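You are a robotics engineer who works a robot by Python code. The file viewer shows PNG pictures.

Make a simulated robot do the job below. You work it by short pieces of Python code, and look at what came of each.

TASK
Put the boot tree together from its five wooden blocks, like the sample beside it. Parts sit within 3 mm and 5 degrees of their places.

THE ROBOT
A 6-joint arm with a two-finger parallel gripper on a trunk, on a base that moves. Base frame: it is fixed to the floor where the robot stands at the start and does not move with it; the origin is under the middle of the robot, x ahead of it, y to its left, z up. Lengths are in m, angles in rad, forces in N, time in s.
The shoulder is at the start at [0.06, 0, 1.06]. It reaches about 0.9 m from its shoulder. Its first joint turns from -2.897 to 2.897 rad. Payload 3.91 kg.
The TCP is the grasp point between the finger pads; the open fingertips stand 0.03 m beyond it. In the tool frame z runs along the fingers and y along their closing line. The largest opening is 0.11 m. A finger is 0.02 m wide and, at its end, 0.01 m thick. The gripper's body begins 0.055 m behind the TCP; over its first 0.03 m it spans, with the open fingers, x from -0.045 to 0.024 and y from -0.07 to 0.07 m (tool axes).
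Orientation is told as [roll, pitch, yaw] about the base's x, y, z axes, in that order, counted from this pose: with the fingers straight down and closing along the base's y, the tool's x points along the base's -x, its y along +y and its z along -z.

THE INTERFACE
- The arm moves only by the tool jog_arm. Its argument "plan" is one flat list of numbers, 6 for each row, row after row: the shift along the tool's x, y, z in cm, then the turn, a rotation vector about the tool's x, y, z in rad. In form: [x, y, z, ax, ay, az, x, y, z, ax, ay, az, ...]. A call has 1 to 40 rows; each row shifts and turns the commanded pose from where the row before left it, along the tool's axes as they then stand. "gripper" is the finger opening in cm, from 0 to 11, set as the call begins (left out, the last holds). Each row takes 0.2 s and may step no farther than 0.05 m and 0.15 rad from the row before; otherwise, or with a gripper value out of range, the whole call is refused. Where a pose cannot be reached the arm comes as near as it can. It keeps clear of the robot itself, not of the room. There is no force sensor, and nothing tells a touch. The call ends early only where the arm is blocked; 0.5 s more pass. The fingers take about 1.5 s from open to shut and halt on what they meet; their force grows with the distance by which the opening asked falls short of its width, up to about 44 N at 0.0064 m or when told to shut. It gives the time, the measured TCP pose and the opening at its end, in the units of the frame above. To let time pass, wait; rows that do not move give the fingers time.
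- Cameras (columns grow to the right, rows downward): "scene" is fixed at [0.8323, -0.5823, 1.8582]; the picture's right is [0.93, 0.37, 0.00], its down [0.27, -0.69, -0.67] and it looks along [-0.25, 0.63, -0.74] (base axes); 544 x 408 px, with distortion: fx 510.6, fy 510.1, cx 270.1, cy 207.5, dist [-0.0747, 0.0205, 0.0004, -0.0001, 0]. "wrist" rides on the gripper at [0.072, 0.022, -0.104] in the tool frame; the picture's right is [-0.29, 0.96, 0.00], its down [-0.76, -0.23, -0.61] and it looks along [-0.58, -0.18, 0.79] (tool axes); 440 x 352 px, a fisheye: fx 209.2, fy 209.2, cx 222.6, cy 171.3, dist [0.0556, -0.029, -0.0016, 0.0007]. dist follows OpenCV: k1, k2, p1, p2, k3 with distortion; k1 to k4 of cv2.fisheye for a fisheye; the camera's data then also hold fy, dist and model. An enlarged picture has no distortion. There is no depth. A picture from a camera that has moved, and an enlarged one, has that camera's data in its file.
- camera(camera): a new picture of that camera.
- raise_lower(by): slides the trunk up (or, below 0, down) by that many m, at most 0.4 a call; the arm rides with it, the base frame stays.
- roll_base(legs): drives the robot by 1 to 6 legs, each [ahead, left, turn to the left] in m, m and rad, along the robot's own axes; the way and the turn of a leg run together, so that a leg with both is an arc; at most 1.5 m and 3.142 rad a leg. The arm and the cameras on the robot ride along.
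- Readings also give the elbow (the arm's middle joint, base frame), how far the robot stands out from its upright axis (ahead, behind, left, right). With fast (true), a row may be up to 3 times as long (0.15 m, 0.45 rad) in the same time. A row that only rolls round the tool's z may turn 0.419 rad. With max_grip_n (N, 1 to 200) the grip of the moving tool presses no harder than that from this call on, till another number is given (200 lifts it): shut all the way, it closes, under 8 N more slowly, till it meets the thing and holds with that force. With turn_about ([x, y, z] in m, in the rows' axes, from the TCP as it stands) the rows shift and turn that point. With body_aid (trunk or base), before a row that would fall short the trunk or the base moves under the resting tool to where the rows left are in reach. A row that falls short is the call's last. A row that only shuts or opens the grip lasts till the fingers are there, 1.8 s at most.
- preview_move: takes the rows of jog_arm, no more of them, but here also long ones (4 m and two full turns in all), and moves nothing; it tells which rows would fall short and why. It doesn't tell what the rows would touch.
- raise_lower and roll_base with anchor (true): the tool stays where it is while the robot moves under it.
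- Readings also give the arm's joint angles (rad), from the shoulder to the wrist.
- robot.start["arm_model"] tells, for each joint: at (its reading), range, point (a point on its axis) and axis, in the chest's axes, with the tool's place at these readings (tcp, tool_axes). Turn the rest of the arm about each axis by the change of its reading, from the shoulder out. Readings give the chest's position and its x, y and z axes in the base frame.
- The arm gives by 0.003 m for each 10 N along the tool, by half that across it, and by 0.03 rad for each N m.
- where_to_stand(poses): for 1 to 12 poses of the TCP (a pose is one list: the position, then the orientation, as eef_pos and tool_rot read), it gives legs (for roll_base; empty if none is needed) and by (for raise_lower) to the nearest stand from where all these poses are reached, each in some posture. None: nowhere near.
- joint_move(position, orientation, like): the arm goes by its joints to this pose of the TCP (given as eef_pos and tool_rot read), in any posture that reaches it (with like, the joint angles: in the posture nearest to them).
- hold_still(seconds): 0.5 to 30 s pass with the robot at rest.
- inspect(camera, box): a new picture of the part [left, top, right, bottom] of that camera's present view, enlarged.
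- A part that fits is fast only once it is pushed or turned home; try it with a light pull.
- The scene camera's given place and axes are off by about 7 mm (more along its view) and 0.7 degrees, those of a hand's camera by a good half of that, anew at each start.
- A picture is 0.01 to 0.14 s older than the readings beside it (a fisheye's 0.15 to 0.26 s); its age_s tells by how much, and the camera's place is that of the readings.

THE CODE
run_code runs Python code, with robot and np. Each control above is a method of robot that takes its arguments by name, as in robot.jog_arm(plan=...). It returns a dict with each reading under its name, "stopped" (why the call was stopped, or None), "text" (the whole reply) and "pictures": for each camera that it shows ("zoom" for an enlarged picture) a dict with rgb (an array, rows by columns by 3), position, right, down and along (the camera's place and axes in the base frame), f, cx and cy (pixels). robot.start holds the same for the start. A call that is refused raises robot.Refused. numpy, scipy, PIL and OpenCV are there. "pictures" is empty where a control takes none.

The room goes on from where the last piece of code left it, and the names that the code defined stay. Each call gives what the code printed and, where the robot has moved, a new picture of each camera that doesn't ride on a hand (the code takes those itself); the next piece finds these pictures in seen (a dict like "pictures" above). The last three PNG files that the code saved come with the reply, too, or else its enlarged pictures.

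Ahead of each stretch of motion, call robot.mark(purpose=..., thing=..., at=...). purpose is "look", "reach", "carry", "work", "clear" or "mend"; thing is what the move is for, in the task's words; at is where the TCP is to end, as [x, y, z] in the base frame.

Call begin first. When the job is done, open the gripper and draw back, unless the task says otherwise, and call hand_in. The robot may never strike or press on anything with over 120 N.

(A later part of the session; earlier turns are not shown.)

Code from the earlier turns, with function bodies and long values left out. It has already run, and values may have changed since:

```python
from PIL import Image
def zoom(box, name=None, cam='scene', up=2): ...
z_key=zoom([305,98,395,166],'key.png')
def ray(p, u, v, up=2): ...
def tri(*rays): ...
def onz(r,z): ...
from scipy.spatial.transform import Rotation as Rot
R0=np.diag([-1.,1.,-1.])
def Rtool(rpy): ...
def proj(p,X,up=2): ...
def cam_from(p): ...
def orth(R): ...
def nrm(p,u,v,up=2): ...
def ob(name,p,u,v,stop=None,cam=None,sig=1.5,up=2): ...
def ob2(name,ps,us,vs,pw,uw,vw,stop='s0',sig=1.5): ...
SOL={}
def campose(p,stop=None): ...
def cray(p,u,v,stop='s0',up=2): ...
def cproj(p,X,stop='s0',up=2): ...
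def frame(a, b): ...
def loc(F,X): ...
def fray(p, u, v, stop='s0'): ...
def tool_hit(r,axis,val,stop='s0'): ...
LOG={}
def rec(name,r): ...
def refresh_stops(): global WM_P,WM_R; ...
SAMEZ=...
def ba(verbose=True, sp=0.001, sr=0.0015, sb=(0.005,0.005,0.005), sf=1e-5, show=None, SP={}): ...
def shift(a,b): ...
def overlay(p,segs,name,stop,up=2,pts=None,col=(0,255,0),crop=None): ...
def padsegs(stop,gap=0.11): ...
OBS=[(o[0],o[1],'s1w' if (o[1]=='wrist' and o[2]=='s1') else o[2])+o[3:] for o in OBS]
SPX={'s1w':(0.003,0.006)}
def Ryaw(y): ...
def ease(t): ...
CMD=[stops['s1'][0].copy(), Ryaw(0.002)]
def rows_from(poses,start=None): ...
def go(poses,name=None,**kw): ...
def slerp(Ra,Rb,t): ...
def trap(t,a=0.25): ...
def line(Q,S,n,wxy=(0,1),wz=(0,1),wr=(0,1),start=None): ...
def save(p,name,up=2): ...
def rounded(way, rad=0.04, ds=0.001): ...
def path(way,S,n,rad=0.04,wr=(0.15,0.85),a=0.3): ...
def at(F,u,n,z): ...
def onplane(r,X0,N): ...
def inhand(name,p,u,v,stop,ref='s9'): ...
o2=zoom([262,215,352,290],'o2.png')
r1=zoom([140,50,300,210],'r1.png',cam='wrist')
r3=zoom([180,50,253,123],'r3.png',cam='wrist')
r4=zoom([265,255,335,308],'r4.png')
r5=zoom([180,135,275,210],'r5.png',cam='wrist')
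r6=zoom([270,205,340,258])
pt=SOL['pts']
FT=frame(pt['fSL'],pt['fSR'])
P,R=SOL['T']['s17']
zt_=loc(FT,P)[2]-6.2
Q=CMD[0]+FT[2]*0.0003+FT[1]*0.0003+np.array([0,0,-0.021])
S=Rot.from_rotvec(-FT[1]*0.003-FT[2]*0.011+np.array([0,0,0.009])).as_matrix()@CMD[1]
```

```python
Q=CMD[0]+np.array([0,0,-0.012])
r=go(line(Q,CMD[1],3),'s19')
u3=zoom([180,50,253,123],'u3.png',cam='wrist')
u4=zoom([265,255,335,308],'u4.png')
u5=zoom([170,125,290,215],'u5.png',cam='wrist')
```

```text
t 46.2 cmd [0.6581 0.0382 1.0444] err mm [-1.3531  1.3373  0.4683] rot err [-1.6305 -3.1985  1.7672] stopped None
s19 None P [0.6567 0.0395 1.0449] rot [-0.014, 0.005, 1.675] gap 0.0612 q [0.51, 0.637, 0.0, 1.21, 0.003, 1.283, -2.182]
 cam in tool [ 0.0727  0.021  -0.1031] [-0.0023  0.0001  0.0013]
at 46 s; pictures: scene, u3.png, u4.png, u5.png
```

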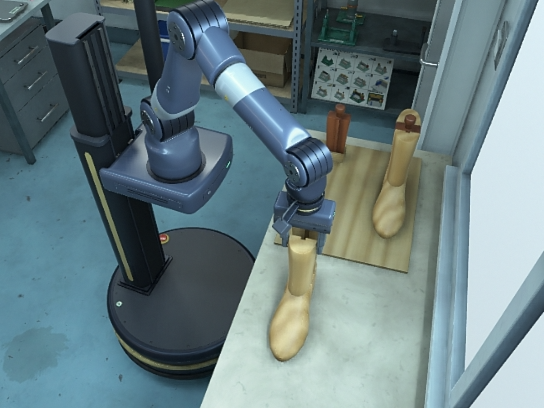

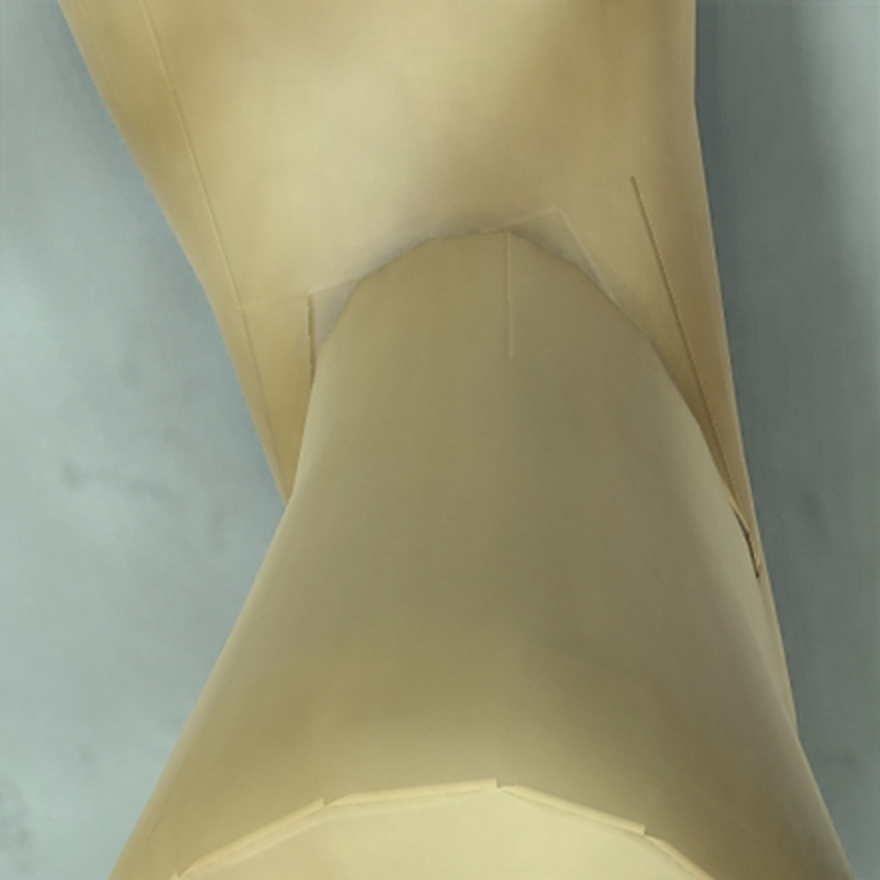

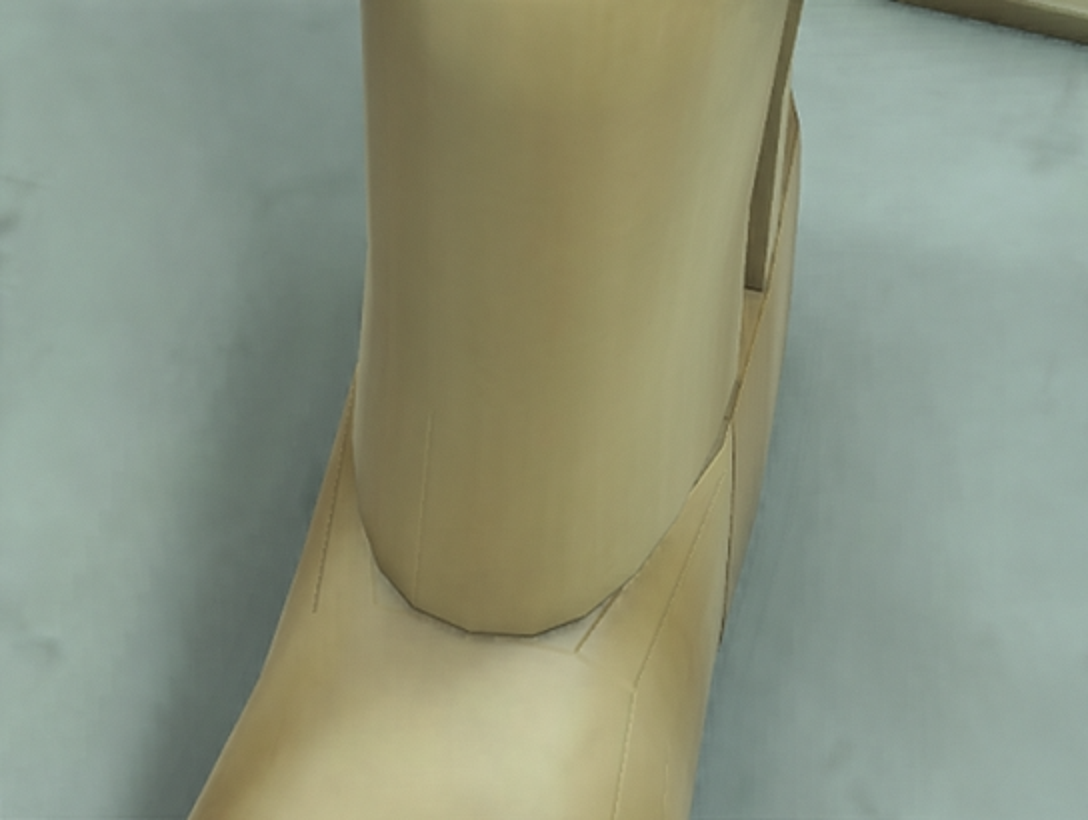

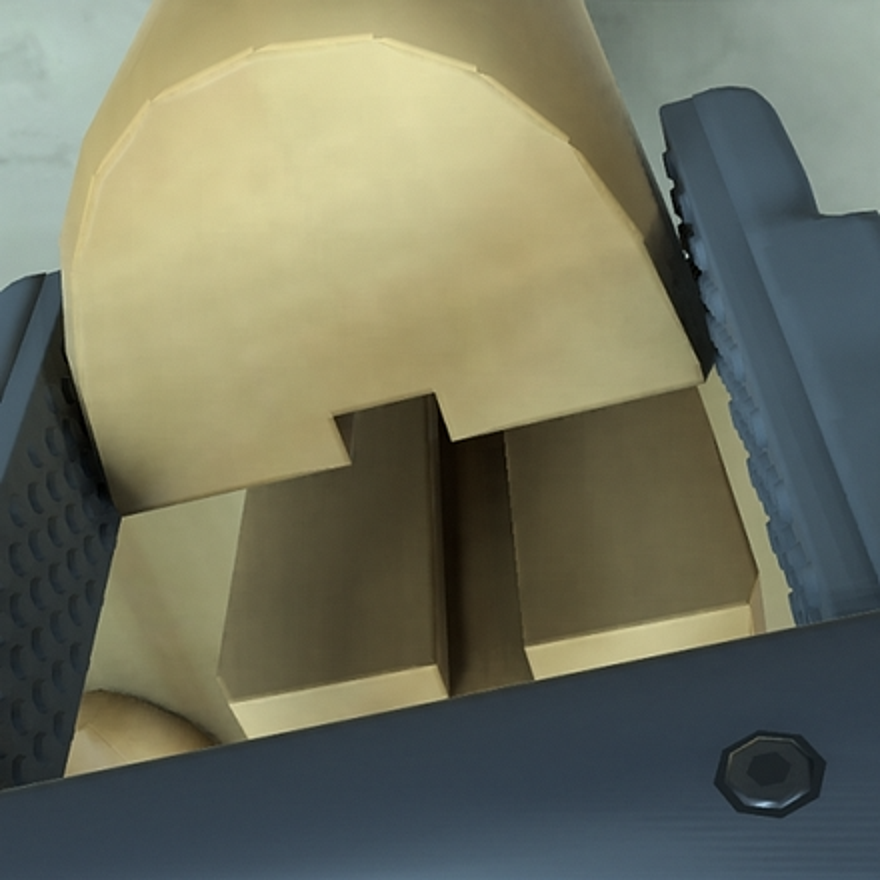

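```python
FK=frame(pt['keyFL'],pt['keyFR']); yawK=np.arctan2(FK[1][1],FK[1][0])+np.pi/2; print(FK,yawK,loc(FK,pt['keyBL']),loc(FK,pt['keyBR']))
preK=at(FK,0,15.2,60)
poses=path([CMD[0]+[0,0,0.065],[preK[0]+0.008,preK[1]-0.06,1.10],preK],Ryaw(yawK),17,rad=[0.03,0.07],wr=(0.2,0.85))
for Q,S in poses: print(Q)
print(robot.preview_move(plan=rows_from(poses))['text'])
robot.mark(purpose='clear',thing='shin block',at=[float(v) for v in CMD[0]])
r=go([(CMD[0].copy(),CMD[1].copy())],None,gripper=8.2); print(r['finger_gap'])
robot.mark(purpose='reach',thing='key block',at=[float(v) for v in preK])
r=go(poses+poses[-1:],'s20')
Image.fromarray(LOG['s20']['w']['rgb']).resize((880,704),Image.BICUBIC).save('w.png')
v1=zoom([170,65,280,175],'v1.png',cam='wrist')
v2=zoom([265,200,355,268],'v2.png')
```

```text
(array([0.5964, 0.5245, 0.9783]), array([0.9949, 0.1009, 0.    ]), array([-0.1009,  0.9949,  0.    ])) 1.6718696227595307 [-29.2152  31.0822  -0.0035] [29.5768 30.5748  0.0248]
[0.6581 0.0382 1.0492]
[0.6581 0.0382 1.0635]
[0.658  0.0388 1.0873]
[0.6552 0.0608 1.1084]
[0.6499 0.1033 1.108 ]
[0.6439 0.1514 1.107 ]
[0.6379 0.1996 1.106 ]
[0.6318 0.2478 1.105 ]
[0.6258 0.2959 1.1039]
[0.6198 0.3441 1.1029]
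[0.6137 0.3923 1.1019]
[0.6077 0.4402 1.0984]
[0.6026 0.4805 1.0851]
[0.5989 0.5086 1.0676]
[0.5966 0.5263 1.0519]
[0.5953 0.5363 1.0417]
[0.5948 0.5396 1.0383]
every row is in reach
t 47.0 cmd [0.6581 0.0382 1.0444] err mm [-0.7531  0.5373 -0.0317] rot err [ 0.2557 -1.9976  1.7612] stopped None
0.0823
t 51.6 cmd [0.5948 0.5396 1.0383] err mm [0.0732 1.2185 0.0581] rot err [-1.8888 -1.1968  0.1314] stopped None
s20 None P [0.5949 0.5408 1.0384] rot [-0.001, 0.002, 1.672] gap 0.0823 q [-0.579, 0.524, 0.0, 1.405, -0.002, 1.211, -1.087]
 cam in tool [ 0.072   0.0217 -0.1032] [-0.0004 -0.0006  0.0008]
at 52 s; pictures: scene, w.png, v1.png, v2.png
```

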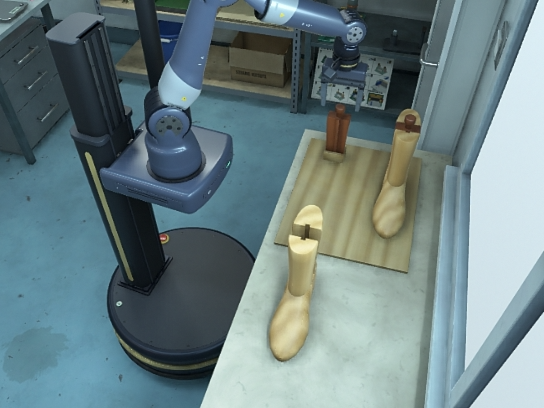

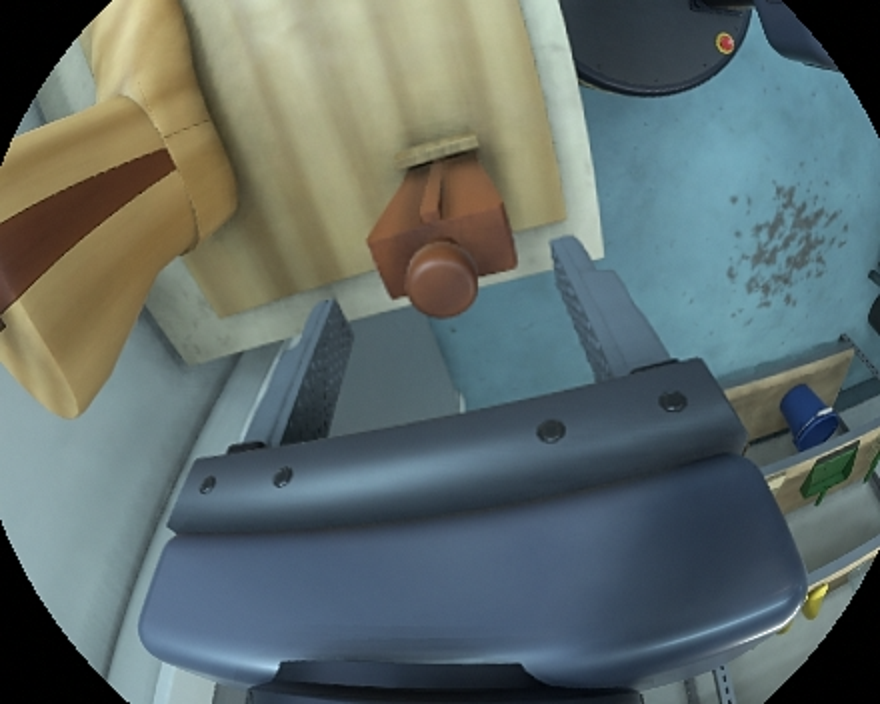

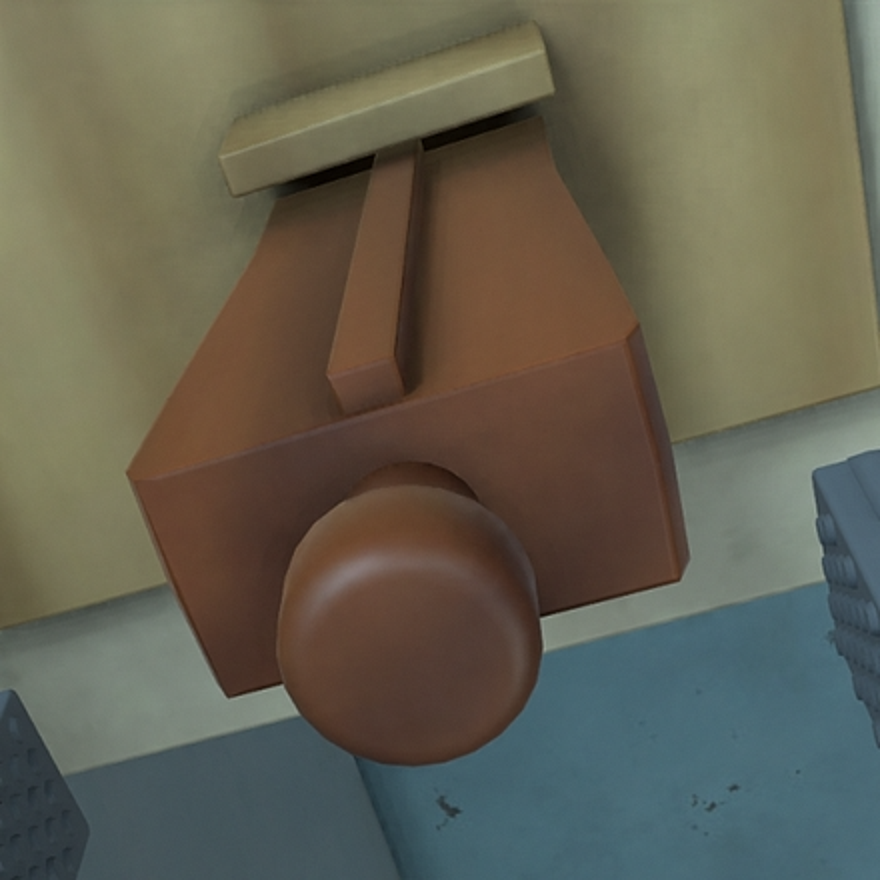

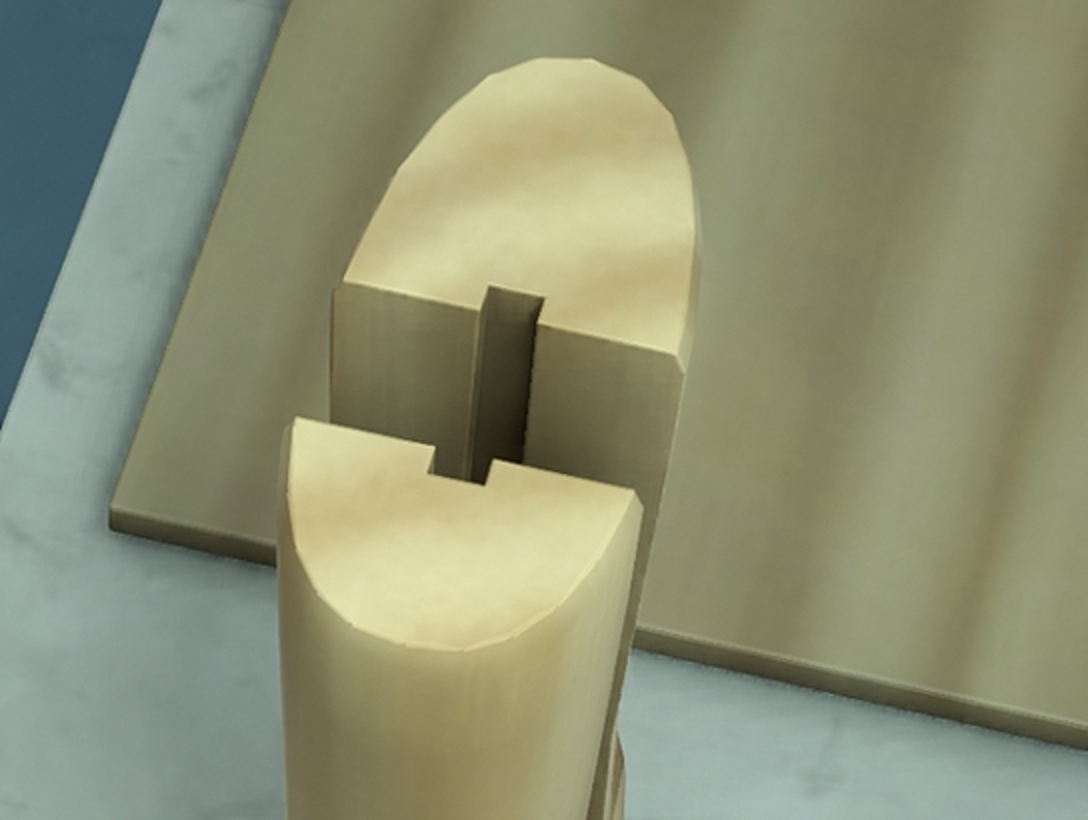

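```python
for n,u,v in [('keyFR',138,482),('keyFL',627,341),('keyBL',680,581),('keyBR',229,698)]: ob(n,v1,u,v,'s20',sig=2)
v3=zoom([95,130,135,170],None,cam='wrist'); 
ob('V+x+y',v1,812,470,'s20',sig=3)
ba(SP=SPX,show=['keyFL','keyFR'])
pt=SOL['pts']; FT=frame(pt['fSL'],pt['fSR']); FK=frame(pt['keyFL'],pt['keyFR']); yawK=np.arctan2(FK[1][1],FK[1][0])+np.pi/2
print(loc(FK,pt['keyBL']),loc(FK,pt['keyBR']))
P,R=SOL['T']['s20']; print('tcp',loc(FK,P),Rot.from_matrix(R@R0).as_euler('xyz'),yawK, P,CMD[0])
zc2=pt['cpL'][2]
for n,(u,v) in dict(cL=(343,281),cR=(678,355),cGL=(480,310),cGR=(538,322),sL=(296,417),sR=(634,491),sGL=(434,446),sGR=(493,459)).items(): print(n,loc(FT,onz(cray(v2,u,v),zc2)))
for n,(u,v) in dict(bR=(276,201),bL=(541,117)).items(): print(n,loc(FK,onz(cray(v1,u,v,'s20'),FK[0][2]-0.15)))
for n,(u,v) in dict(tR=(328,375),tL=(394,357),t2=(347,414),t3=(404,398)).items(): print(n,loc(FK,onz(cray(v1,u,v,'s20'),FK[0][2]-0.003)))
print('knob',loc(FK,tri(cray(v1,411,660,'s20'),cray(z_key,424,103))[0]))
v4=zoom([305,95,375,170],'v4.png')
```

```text
cost 86.92425533128639 scene [ 0.0002 -0.0065 -0.0114 -0.0005 -0.0007 -0.001 ] 
wrist [ 0.0052  0.0019 -0.0036  0.0036  0.0012  0.0013] sd [0.0003 0.0002 0.001  0.001  0.0012 0.0013] 
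g [-0.0002  0.001   0.0001] base [ 0.0002 -0.0006  0.0006] f [0. 0.] [0. 0.]
s0 [ 0.0098 -0.0253 -0.0294 -0.161  -0.5899  0.079 ]
s1 [ 0.4356 -0.1469 -0.3613 -0.0545 -0.0607 -0.0229]
s1w [-1.679  -7.0202  0.2654 -0.86   -0.6425 -0.6845]
s2 [ 0.2768 -0.0254 -0.8269 -0.9005  0.7362 -0.5593]
s3 [-0.2093  0.6617  0.7444 -0.5388 -0.2885 -0.0506]
s4 [ 0. -0. -0. -0.  0. -0.]
s5 [ 0.1188 -0.2981  0.3359  0.1995 -0.2885 -0.3881]
s6 [ 0.  0. -0.  0.  0. -0.]
s7 [ 0.  0.  0.  0. -0.  0.]
s8 [ 0.3313 -0.2272 -0.3216 -0.5215 -1.1534 -0.881 ]
s9 [ 0.5321 -0.1857  0.4818 -0.0656  0.3488  0.0422]
s10 [ 0.  0.  0.  0.  0. -0.]
s11 [-0.6203  1.0206 -0.9832  0.3883  0.3371  0.2432]
s12 [ 0.414  -0.318   0.7779 -0.194   0.1426  0.3307]
s13 [ 0.  0. -0. -0. -0.  0.]
s14 [-0.3344  1.4544 -0.5364  0.2096  0.1288  0.1725]
s15 [-0.0908 -0.6385  1.5343 -0.3175 -0.2677 -0.86  ]
s16 [-0.  0.  0.  0.  0. -0.]
s17 [ 0.079  -0.2068 -0.9752 -0.3752  0.2095  1.03  ]
s18 [-0. -0.  0. -0. -0.  0.]
s19 [ 0.  0.  0.  0. -0.  0.]
s20 [-0.8204 -0.0182  0.5212 -0.0658  0.0514  0.1853]
keyFL [0.5673 0.5217 0.9783] [0.4964 0.576  1.0977]
keyFR [0.626  0.5274 0.9782] [0.4583 0.5519 1.0955]
  big ('boardNL', 'wrist', 's0') [1.1491 1.9093]
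  big ('T-x+y', 'wrist', 's0') [ 0.0553 -2.259 ]
  big ('h2GBL', 'scene', None) [-2.2711 -0.0001]
  big ('U+x+y', 'scene', 's3') [-0.7472 -1.8573]
  big ('s17b2', 'scene', None) [-3.4178  0.2994]
[-29.4371  30.836    0.0308] [29.4605 30.6309  0.0761]
tcp [-0.7864 16.4213 60.2836] [-0.0007  0.0018  1.6718] 1.667691399091253 [0.5942 0.5408 1.0385] [0.5948 0.5396 1.0383]
cL [-29.2684  30.4723 150.4586]
cR [ 30.0171  30.2326 150.4586]
cGL [ -4.9376  30.6515 150.4586]
cGR [  5.2878  30.7879 150.4586]
sL [-29.4024  -1.2168 150.4586]
sR [ 29.2365  -0.9837 150.4586]
sGL [ -5.3763  -0.8647 150.4586]
sGR [  4.8662  -0.8419 150.4586]
bR [  27.3675    7.012  -150.    ]
bL [ -26.8362    7.2163 -150.    ]
tR [ 4.1601 -4.8249 -3.    ]
tL [-3.7034 -4.6444 -3.    ]
t2 [ 3.5267  0.168  -3.    ]
t3 [-3.3914  0.2423 -3.    ]
knob [-0.4281 13.8926 32.9003]
at 52 s; pictures: v4.png
```

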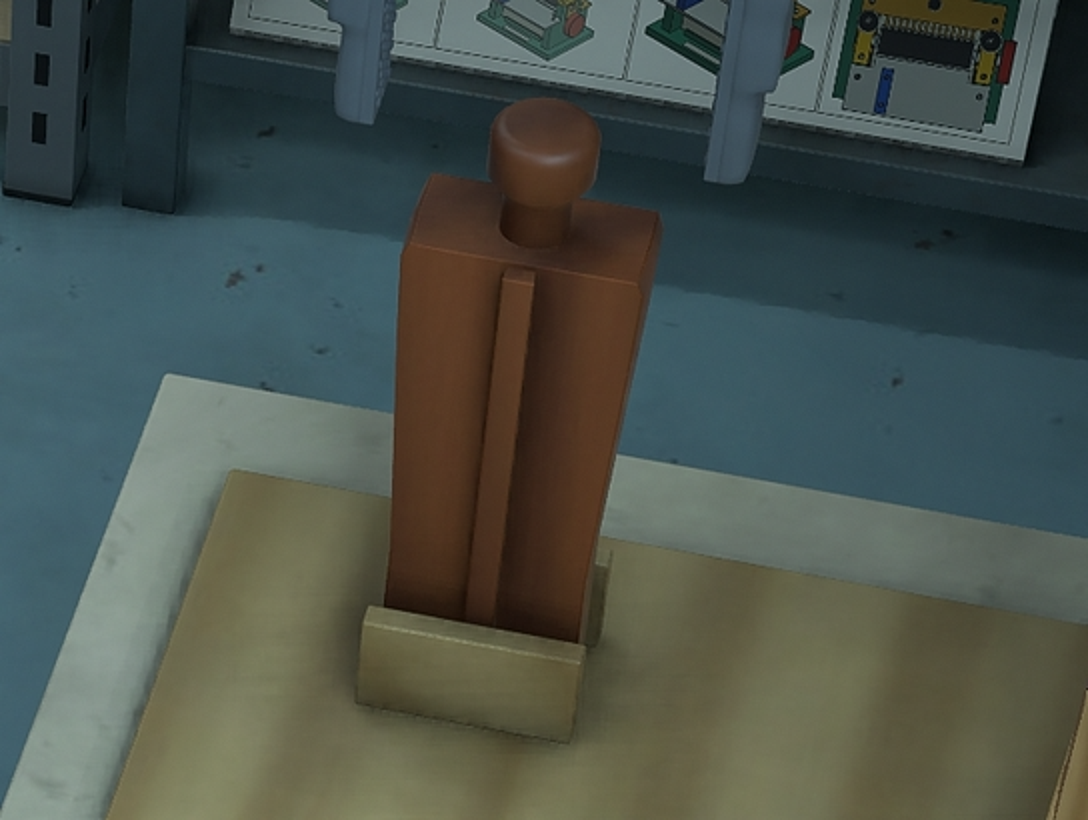

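```python
Q=CMD[0]+(at(FK,-0.3,15.35,0)-P)
robot.mark(purpose='reach',thing='key block',at=[float(v) for v in Q])
r=go(line(Q,Ryaw(1.669),5,wxy=(0,0.6),wr=(0,0.6)),'s21')
x1=zoom([140,50,300,210],'x1.png',cam='wrist')
x2=zoom([305,95,375,170],'x2.png')
```

```text
t 52.9 cmd [0.5954 0.5386 0.9781] err mm [-0.2146  1.3378 -0.7583] rot err [-1.8905 -1.1941  3.001 ] stopped None
s21 None P [0.5952 0.5399 0.9773] rot [-0.001, 0.002, 1.672] gap 0.0823 q [-0.578, 0.609, 0.0, 1.484, -0.002, 1.049, -1.089]
 cam in tool [ 0.0721  0.023  -0.1034] [0.0005 0.002  0.0006]
at 53 s; pictures: scene, x1.png, x2.png
```

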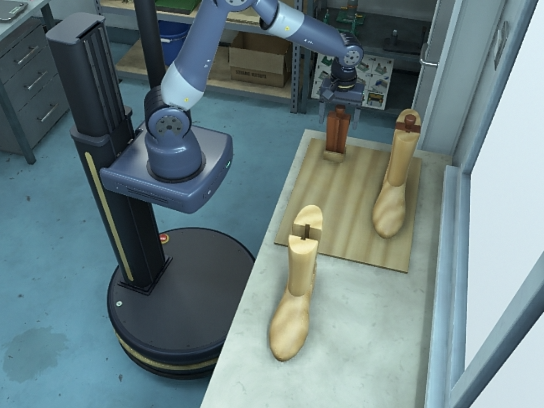

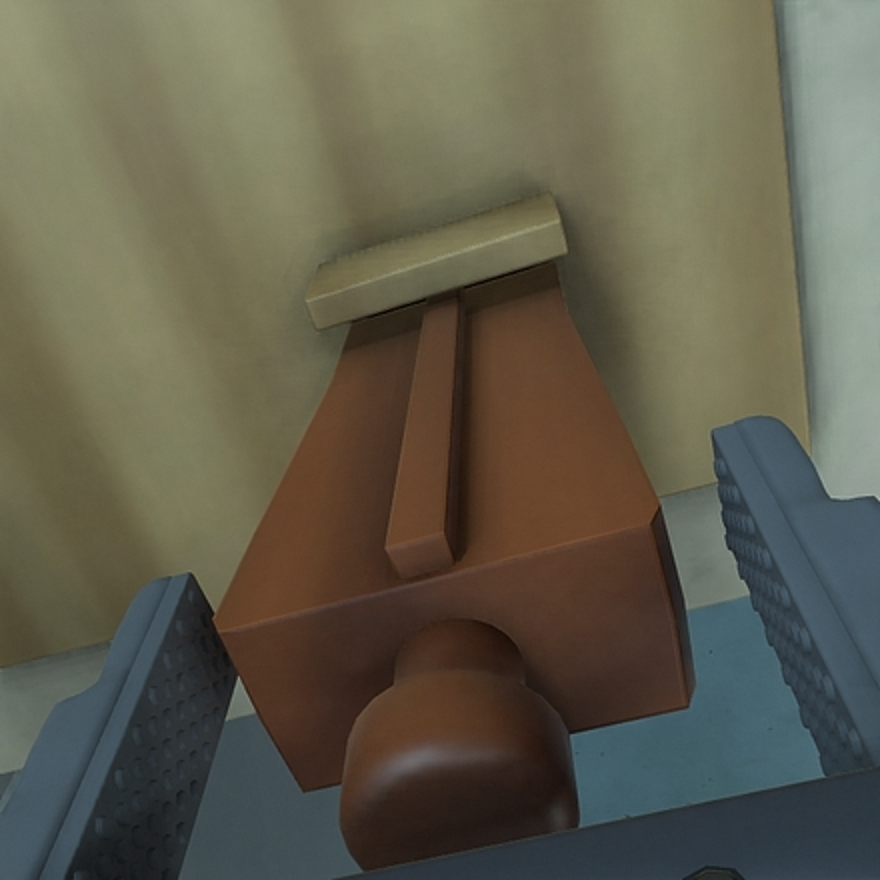

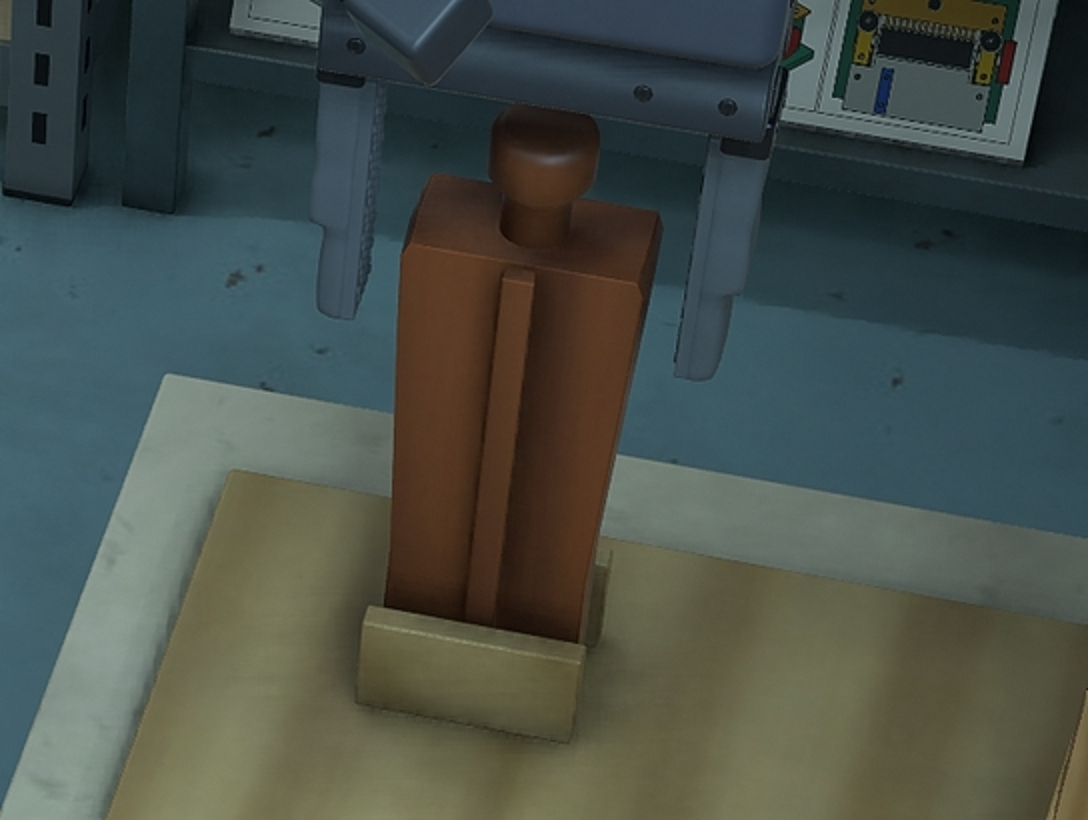

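```python
for n,u,v in [('keyFR',222,632),('keyFL',651,524),('keyBL',689,708),('keyBR',303,792)]: ob(n,x1,u,v,'s21',sig=2)
r=go([(CMD[0],CMD[1])],'s22',gripper=0)
y1=zoom([140,50,300,210],'y1.png',cam='wrist')
ba(SP=SPX,show=['keyFL','keyFR'])
pt=SOL['pts']; FT=frame(pt['fSL'],pt['fSR']); FK=frame(pt['keyFL'],pt['keyFR']); yawT=np.arctan2(FT[1][1],FT[1][0])+np.pi/2
P,R=SOL['T']['s21']; print('tcp',loc(FK,P),Rot.from_matrix(R@R0).as_euler('xyz'), P,CMD[0],yawT)
H=at(FT,0,15,150+150+12)
poses=path([CMD[0]+[0,0,0.11],[0.64,0.20,H[2]+0.025],H+[0,0,0.025],H],Ryaw(yawT),22,rad=[0.05,0.12,0.03])
for Q,S in poses: print(Q,loc(FT,Q))
print(robot.preview_move(plan=rows_from(poses))['text'])
```

```text
t 54.1 cmd [0.5954 0.5386 0.9781] err mm [ 0.0854  1.7378 -1.0583] rot err [-4.3783  3.582   2.992 ] stopped None
s22 None P [0.5955 0.5403 0.977 ] rot [0.004, 0.004, 1.672] gap 0.0628 q [-0.576, 0.609, 0.0, 1.484, -0.002, 1.052, -1.091]
 cam in tool [ 0.0734  0.0232 -0.1026] [ 0.0036  0.     -0.0004]
cost 92.03688463375647 scene [ 0.0004 -0.0068 -0.011  -0.0005 -0.0006 -0.0009] 
wrist [ 0.0053  0.002  -0.0037  0.0037  0.0012  0.0012] sd [0.0003 0.0002 0.001  0.001  0.0012 0.0013] 
g [-0.0002  0.001   0.0001] base [ 0.0001 -0.0008  0.0007] f [0. 0.] [0. 0.]
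s0 [ 0.0031 -0.0305 -0.0367 -0.2169 -0.577   0.0862]
s1 [ 0.3513 -0.1587 -0.3451 -0.0534 -0.0556 -0.0134]
s1w [-1.7678 -6.9103  0.207  -0.8739 -0.6509 -0.6621]
s2 [ 0.2052  0.0355 -1.0195 -0.9069  0.7843 -0.5493]
s3 [-0.2959  0.7726  0.5424 -0.5237 -0.2715 -0.0467]
s4 [ 0. -0.  0. -0. -0. -0.]
s5 [ 0.1129 -0.3469  0.176   0.1784 -0.2411 -0.3843]
s6 [ 0. -0. -0.  0.  0. -0.]
s7 [-0.  0.  0. -0. -0.  0.]
s8 [ 0.3094 -0.1141 -0.4849 -0.604  -1.1501 -0.7835]
s9 [ 0.4924 -0.0821  0.2968 -0.0942  0.3124  0.0532]
s10 [ 0. -0. -0. -0.  0. -0.]
s11 [-0.6387  0.9653 -1.0661  0.3879  0.3508  0.24  ]
s12 [ 0.3973 -0.3741  0.6874 -0.2017  0.1586  0.3248]
s13 [-0.  0.  0. -0. -0. -0.]
s14 [-0.3982  1.7007 -0.6649  0.2224  0.122   0.1242]
s15 [-0.2149 -0.4232  1.442  -0.333  -0.2565 -0.9286]
s16 [-0. -0. -0. -0.  0.  0.]
s17 [ 0.0773 -0.2681 -1.0796 -0.4263  0.2706  1.023 ]
s18 [ 0. -0.  0. -0.  0.  0.]
s19 [ 0. -0. -0.  0.  0. -0.]
s20 [-0.88    0.3703  0.1288 -0.0069  0.1112  0.1001]
s21 [ 0.5967 -0.9291  2.4125 -0.0278 -0.1421  0.1881]
s22 [ 0. -0. -0.  0. -0.  0.]
keyFL [0.5673 0.522  0.9781] [0.4557 0.5356 1.0975]
keyFR [0.6258 0.5277 0.978 ] [0.429  0.5208 1.0956]
  big ('boardNL', 'wrist', 's0') [1.1682 1.9179]
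  big ('T-x+y', 'wrist', 's0') [ 0.0188 -2.2019]
  big ('h2GBL', 'scene', None) [-2.3061 -0.0151]
  big ('U+x+y', 'scene', 's3') [-0.7906 -1.8787]
  big ('s17b2', 'scene', None) [-3.4157  0.2998]
tcp [ 0.1777 13.9977  1.3581] [-0.0013  0.003   1.6719] [0.5953 0.5388 0.9794] [0.5954 0.5386 0.9781] 1.664140720763348
[0.5954 0.5386 0.9811] [-15.3688 497.2406  91.7566]
[0.5954 0.5386 0.9903] [-15.3688 497.2406 100.9262]
[0.5954 0.5386 1.0056] [-15.3688 497.2406 116.2089]
[0.5954 0.5386 1.027 ] [-15.3688 497.2406 137.6046]
[0.5956 0.5372 1.0544] [-15.3169 495.8597 165.0343]
[0.5974 0.5237 1.0848] [-14.807  482.3026 195.3945]
[0.6015 0.4922 1.107 ] [-13.6113 450.5094 217.6394]
[0.6064 0.4551 1.1221] [-12.2058 413.1401 232.7845]
[0.6113 0.418  1.1373] [-10.8003 375.7707 247.9296]
[0.6162 0.381  1.1524] [ -9.3948 338.4013 263.0747]
[0.6211 0.3439 1.1676] [ -7.9894 301.032  278.2198]
[0.6259 0.3068 1.1827] [ -6.5845 263.6572 293.3515]
[0.6308 0.2694 1.1969] [ -5.2165 225.9358 307.5914]
[0.6357 0.2313 1.2093] [ -3.9273 187.561  319.9641]
[0.6405 0.1925 1.2191] [ -2.7491 148.4534 329.7714]
[0.6451 0.154  1.2251] [ -1.7615 109.7033 335.7805]
[0.6489 0.1206 1.2264] [ -1.0988  76.1278 337.    ]
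[0.6519 0.0933 1.2264] [ -0.6044  48.6235 337.    ]
[0.6543 0.0723 1.2236] [ -0.2259  27.5644 334.1922]
[0.6555 0.0616 1.2134] [ -0.0311  16.7304 324.0064]
[0.6557 0.0599 1.2044] [ -0.0002  15.013  315.0564]
[0.6557 0.0599 1.2014] [  0.  15. 312.]
every row is in reach
at 54 s; pictures: scene, y1.png
```

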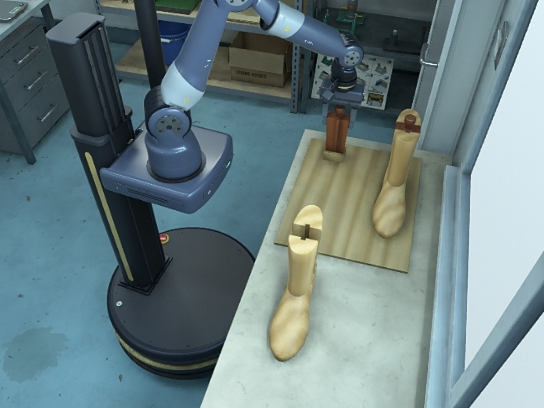

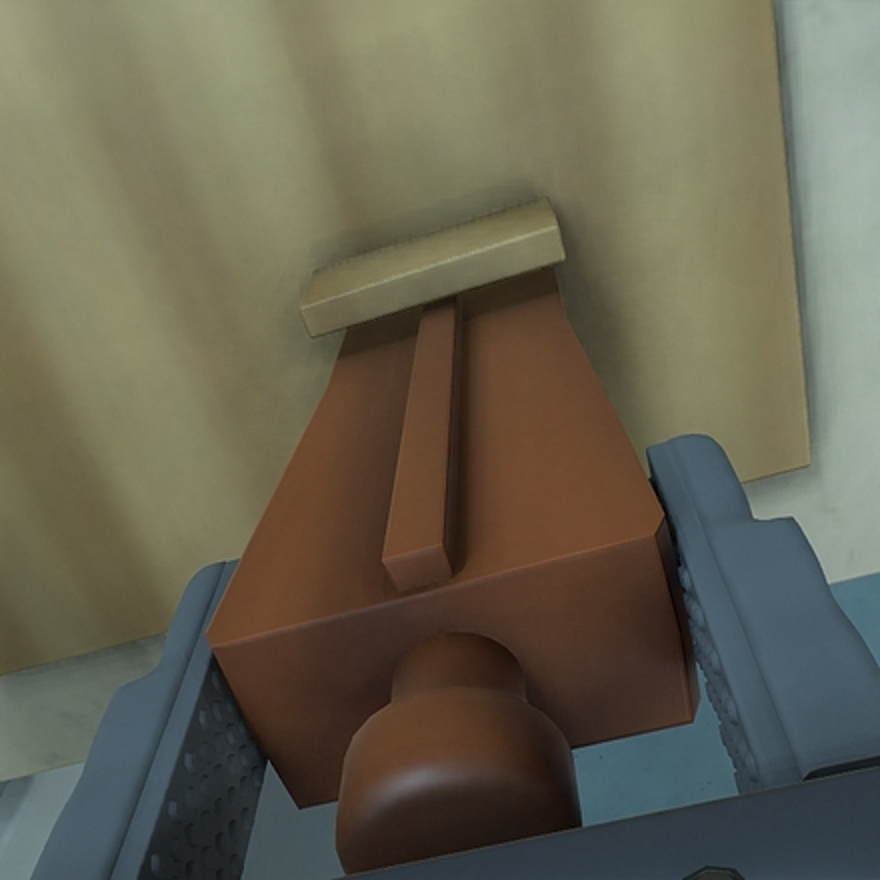

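```python
OBS=[o for o in OBS if o[2]!='s21']
for n,u,v in [('keyFR',216,648),('keyFL',657,536),('keyBL',693,722),('keyBR',300,809)]: ob(n,y1,u,v,'s22',sig=2)
ob('boardFL',y1,810,466,'s22',sig=3)
SPX['s15']=(0.002,0.002); SPX['s9']=(0.002,0.002)
ba(SP=SPX,show=['keyFL','keyFR'])
pt=SOL['pts']; FT=frame(pt['fSL'],pt['fSR']); FK=frame(pt['keyFL'],pt['keyFR']); yawT=np.arctan2(FT[1][1],FT[1][0])+np.pi/2
P,R=SOL['T']['s22']; print('tcp',loc(FK,P),Rot.from_matrix(R@R0).as_euler('xyz'), P,CMD[0],yawT)
H=at(FT,0,15,150+150+12)
poses=path([CMD[0]+[0,0,0.11],[0.64,0.20,H[2]+0.025],H+[0,0,0.025],H],Ryaw(yawT),22,rad=[0.05,0.12,0.03])
robot.mark(purpose='carry',thing='key block',at=[float(v) for v in H])
r=go(poses+[poses[-1]],'s23')
A1=zoom([140,50,300,210],'A1.png',cam='wrist')
A2=zoom([265,200,355,268],'A2.png')
A3=zoom([182,65,262,145],'A3.png',cam='wrist')
```

```text
cost 87.6066839599458 scene [ 0.0001 -0.0069 -0.0112 -0.0002 -0.0007 -0.0011] 
wrist [ 0.0053  0.0019 -0.0037  0.0033  0.0011  0.0012] sd [0.0003 0.0002 0.001  0.001  0.0012 0.0013] 
g [-0.0002  0.001   0.0001] base [ 0.0001 -0.0006  0.0004] f [0. 0.] [0. 0.]
s0 [ 0.0045 -0.0242  0.0498 -0.2477 -0.6006  0.0565]
s1 [ 0.3668 -0.0855 -0.2501 -0.0368 -0.0565 -0.0152]
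s1w [-1.7503 -7.0458  0.3839 -0.784  -0.8343 -0.904 ]
s2 [ 0.2783  0.0393 -0.7368 -0.8796  0.6484 -0.6088]
s3 [-0.2344  0.7697  0.8077 -0.5303 -0.3156 -0.052 ]
s4 [ 0.  0.  0. -0.  0. -0.]
s5 [ 0.1159 -0.2998  0.3632  0.2477 -0.3569 -0.4201]
s6 [-0. -0. -0. -0. -0. -0.]
s7 [ 0.  0.  0.  0. -0.  0.]
s8 [ 0.3627 -0.2268 -0.2005 -0.519  -1.1245 -0.9641]
s9 [ 0.5865 -0.1699  0.5906 -0.0826  0.5477  0.0682]
s10 [-0. -0. -0. -0. -0. -0.]
s11 [-0.5919  1.0207 -0.9579  0.3903  0.3111  0.2411]
s12 [ 0.4382 -0.3159  0.7942 -0.1764  0.1087  0.334 ]
s13 [-0.  0.  0. -0. -0. -0.]
s14 [-0.3077  1.5385 -0.3105  0.2186  0.1157  0.073 ]
s15 [-0.1936 -0.606   1.9538 -0.5273 -0.2905 -1.393 ]
s16 [-0. -0. -0. -0. -0.  0.]
s17 [ 0.0866 -0.2397 -0.9273 -0.323   0.1037  1.0201]
s18 [-0. -0. -0. -0. -0. -0.]
s19 [ 0. -0.  0. -0.  0.  0.]
s20 [-0.8266  0.1519  0.5597 -0.0294  0.0254  0.1596]
s21 [ 0.  0. -0. -0. -0. -0.]
s22 [ 0.3305 -1.1398  0.3224 -0.171   0.3998  0.282 ]
keyFL [0.5672 0.5218 0.9784] [0.4734 0.5858 1.1037]
keyFR [0.6259 0.5275 0.9784] [0.4549 0.5798 1.1013]
  big ('boardNL', 'wrist', 's0') [1.119  1.9139]
  big ('T-x+y', 'wrist', 's0') [ 0.0263 -2.2312]
  big ('h2GBL', 'scene', None) [-2.2672 -0.0044]
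  big ('U+x+y', 'scene', 's3') [-0.8093 -1.8345]
  big ('s17b2', 'scene', None) [-3.4158  0.2984]
tcp [ 0.1721 13.8089 -1.7496] [0.0027 0.0041 1.6725] [0.5954 0.5384 0.9767] [0.5954 0.5386 0.9781] 1.6641074904665525
t 59.4 cmd [0.6557 0.0599 1.2016] err mm [ 1.2304 -1.4248 -0.1764] rot err [-0.2794  2.987  -0.1075] stopped None
s23 None P [0.6569 0.0585 1.2014] rot [0.003, 0.0, 1.664] gap 0.0628 q [0.473, 0.546, 0.0, 0.876, -0.002, 1.721, -2.133]
 cam in tool [ 0.0717  0.0221 -0.1024] [-0.0007  0.001   0.0012]
at 59 s; pictures: scene, A1.png, A2.png, A3.png
```

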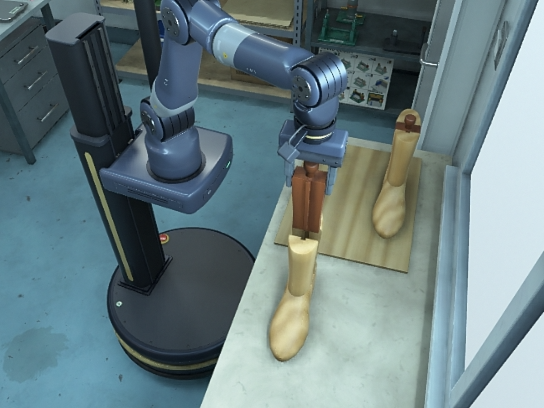

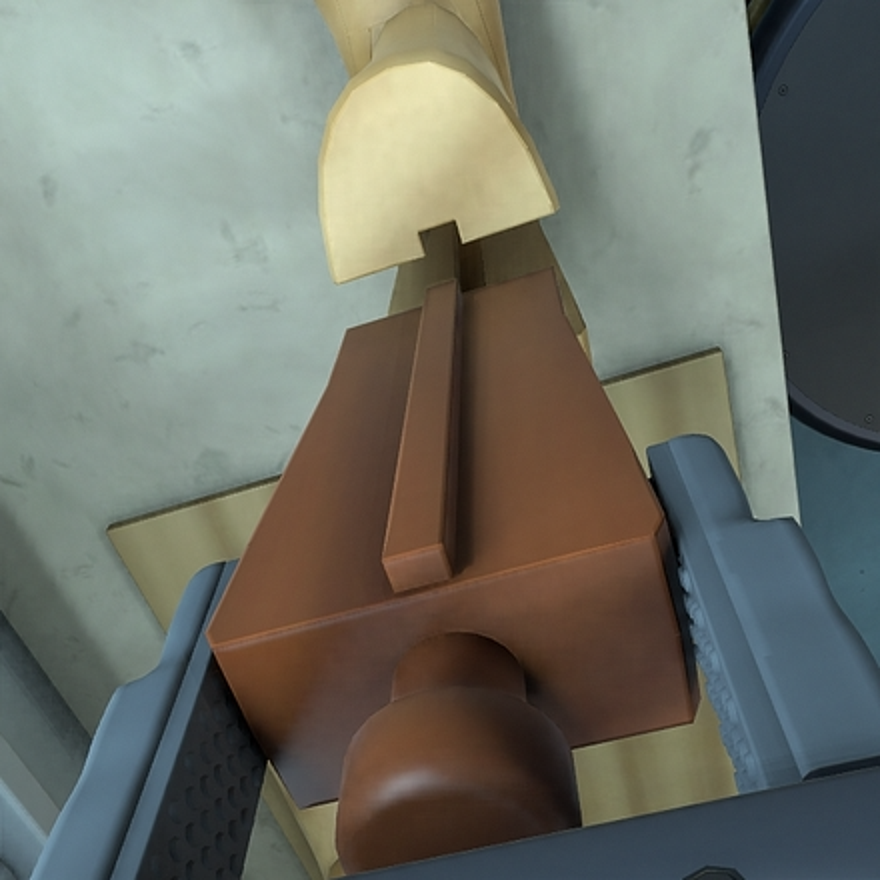

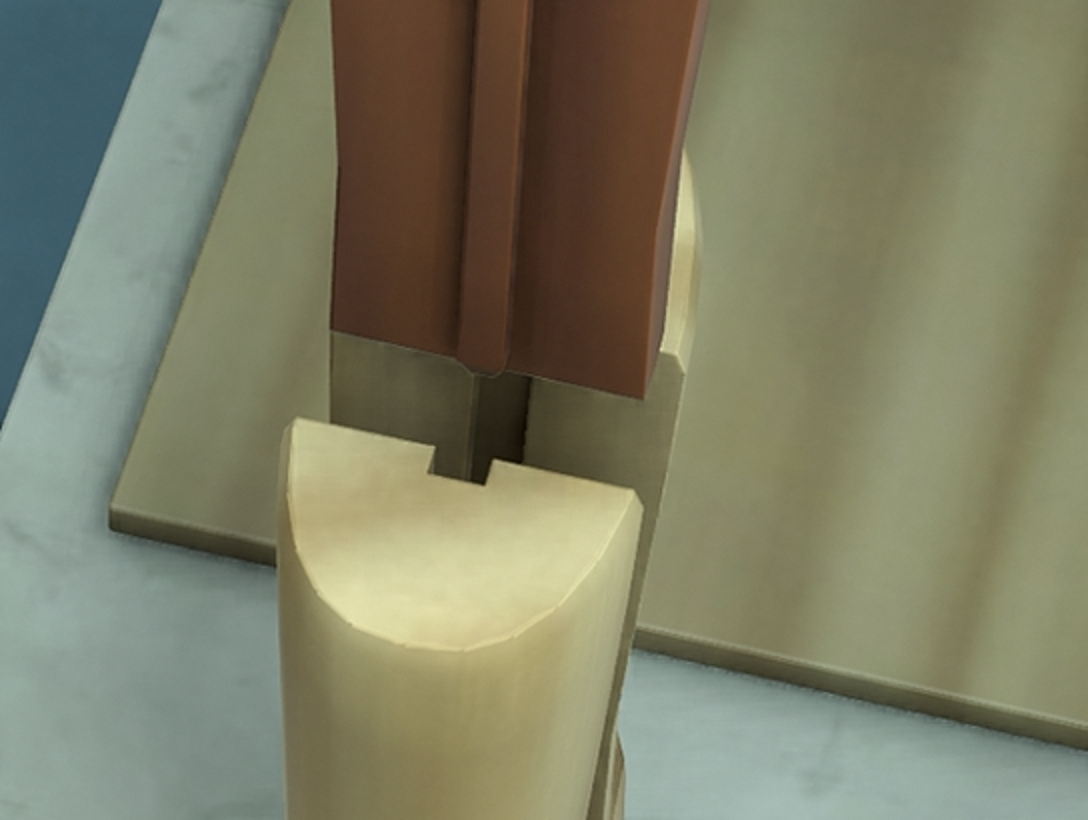

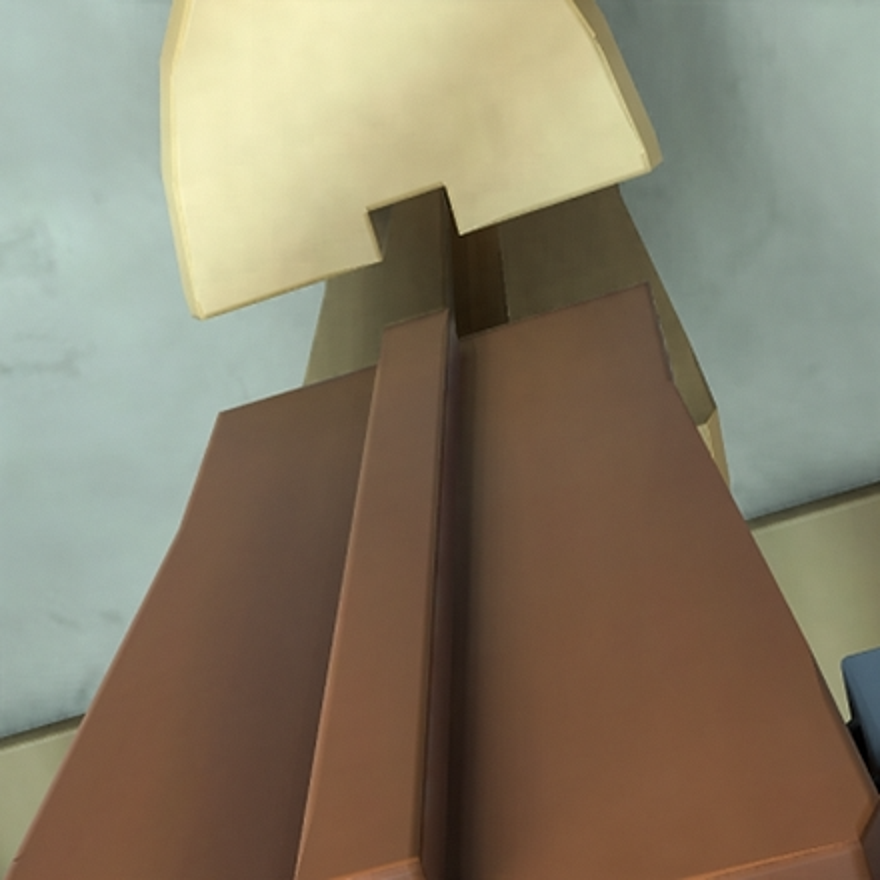

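```python
A4=zoom([270,150,345,206],'A4.png')
for n,u,v in [('spR',203,319),('spL',648,171),('spGR',382,261),('spGL',460,235),('spGBR',367,210),('spGBL',443,184),('k23bR',219,412),('k23bL',649,282)]: ob(n,A3,u,v,'s23',sig=1.5)
for n,u,v in [('spR',634,491),('spL',296,417),('spGR',493,459),('spGL',434,446),('spGBR',486,486),('spGBL',428,473),('k23bR',643,401),('k23bL',330,329)]: ob(n,A2,u,v,sig=1.5)
ob('boardNL',A1,721,353,'s23',sig=1.5); ob('boardNR',A1,106,529,'s23',sig=1.5)
SAMEZ[-1]+=['spR','spL','spGR','spGL','spGBR','spGBL']
ba(SP=SPX,show=[])
pt=SOL['pts']; FT=frame(pt['fSL'],pt['fSR'])
for n in pt:
    if n[:2] in('cp','sp','k2'): print(n,loc(FT,pt[n]))
P,R=SOL['T']['s23']; print('tcp',loc(FT,P),Rot.from_matrix(R@R0).as_euler('xyz'), P,CMD[0])
for name,p,u,v in (('keyFR',A1,216,648),('keyFL',A1,657,536),('keyBL',A1,693,722),('keyBR',A1,300,809)):
    x,xt=inhand(name,p,u,v,'s23','s22'); print(name,x*1000,xt*1000,loc(FT,P+R@x))
for u,v in ((219,412),(649,282)):
    x=tool_hit(cray(A3,u,v,'s23'),2,0.1483,'s23')/1000; print(x*1000,loc(FT,P+R@x))
```

```text
cost 91.70375367887854 scene [ 0.0001 -0.0069 -0.0115 -0.0001 -0.0007 -0.0011] 
wrist [ 0.0054  0.0019 -0.0037  0.0034  0.0008  0.001 ] sd [0.0003 0.0002 0.001  0.001  0.0012 0.0013] 
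g [-0.0002  0.001   0.0001] base [ 0.0002 -0.0006  0.0002] f [0. 0.] [0. 0.]
s0 [ 0.0065 -0.0228 -0.0542 -0.1747 -0.4999  0.0394]
s1 [ 0.4    -0.1314 -0.3279 -0.0494 -0.0589 -0.0195]
s1w [-1.7372 -7.1004  0.3036 -0.6953 -0.8054 -1.0719]
s2 [ 0.3135 -0.0289 -0.7648 -0.9227  0.5542 -0.916 ]
s3 [-0.1968  0.7317  0.7793 -0.5402 -0.3218 -0.0639]
s4 [-0.  0. -0. -0. -0.  0.]
s5 [ 0.1569 -0.3174  0.2893  0.185  -0.3319 -0.5801]
s6 [-0.  0. -0.  0. -0. -0.]
s7 [-0. -0.  0. -0. -0. -0.]
s8 [ 0.3922 -0.2685 -0.26   -0.4888 -1.0742 -1.1595]
s9 [ 0.6159 -0.2105  0.5437 -0.065   0.5566  0.0566]
s10 [ 0. -0. -0.  0.  0. -0.]
s11 [-0.564   0.9788 -1.0321  0.3915  0.2851  0.1863]
s12 [ 0.4695 -0.3521  0.726  -0.1872  0.095   0.2725]
s13 [ 0. -0.  0.  0.  0.  0.]
s14 [-0.2835  1.5068 -0.3649  0.2192  0.1209  0.0437]
s15 [-0.1574 -0.634   1.8914 -0.55   -0.2571 -1.4279]
s16 [ 0. -0. -0.  0.  0.  0.]
s17 [ 0.0035 -0.1768 -1.1067 -0.5683 -0.2497  1.0002]
s18 [ 0. -0. -0.  0.  0.  0.]
s19 [-0.  0. -0.  0. -0. -0.]
s20 [-0.8014  0.1006  0.5111 -0.0369  0.0278  0.1482]
s21 [-0. -0. -0.  0. -0.  0.]
s22 [ 0.3598 -1.1795  0.2685 -0.1767  0.3957  0.2726]
s23 [-0.2337  0.32    0.838   0.618   0.2577  1.0472]
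  big ('boardNL', 'wrist', 's0') [1.16   1.9691]
  big ('T-x+y', 'wrist', 's0') [ 0.0121 -2.1866]
  big ('h2GBL', 'scene', None) [-2.2818 -0.0091]
  big ('U+x+y', 'scene', 's3') [-0.8328 -1.8384]
  big ('s17b2', 'scene', None) [-3.5091  0.3016]
cpGBL [ -4.7654  37.1609 150.0159]
cpGBR [  5.2514  37.3267 150.0369]
cpGL [ -4.8076  31.2064 150.0176]
cpGR [  5.1518  31.1291 150.0486]
cpL [-29.2619  31.0585 150.0014]
cpR [ 29.4945  30.9942 149.965 ]
k23bL [-26.237    7.65   164.5429]
k23bR [ 28.0489   7.1396 164.3641]
spGBL [ -5.0351  -6.7101 150.0464]
spGBR [  4.8557  -6.6055 150.0094]
spGL [ -5.3817  -0.5332 150.0168]
spGR [  4.8271  -0.452  150.0033]
spL [-29.3909  -0.8929 150.0174]
spR [ 28.8988  -0.4319 149.9337]
tcp [  0.8168  13.9565 311.9007] [ 0.0035 -0.0001  1.6645] [0.6566 0.0589 1.2014] [0.6557 0.0599 1.2016]
keyFR [ 13.9071 -28.9913  -1.7274] [ 13.9525 -29.2076  -1.7274] [ 29.8175   0.0564 313.524 ]
keyFL [13.6699 29.7309 -1.6629] [13.6915 29.691  -1.6629] [-28.9047   0.2789 313.6664]
keyBL [-16.986   29.4434  -1.778 ] [-17.1071  29.4755  -1.778 ] [-28.6244  30.9349 313.7849]
keyBR [-16.7782 -29.6461  -2.0098] [-16.6737 -29.4471  -2.0098] [ 30.4656  30.7417 313.8085]
[  6.5819 -27.9699 148.3   ] [ 28.2657   7.4025 163.5022]
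[  6.0847  26.5461 148.3   ] [-26.2501   7.8861 163.6943]
at 59 s; pictures: A4.png
```

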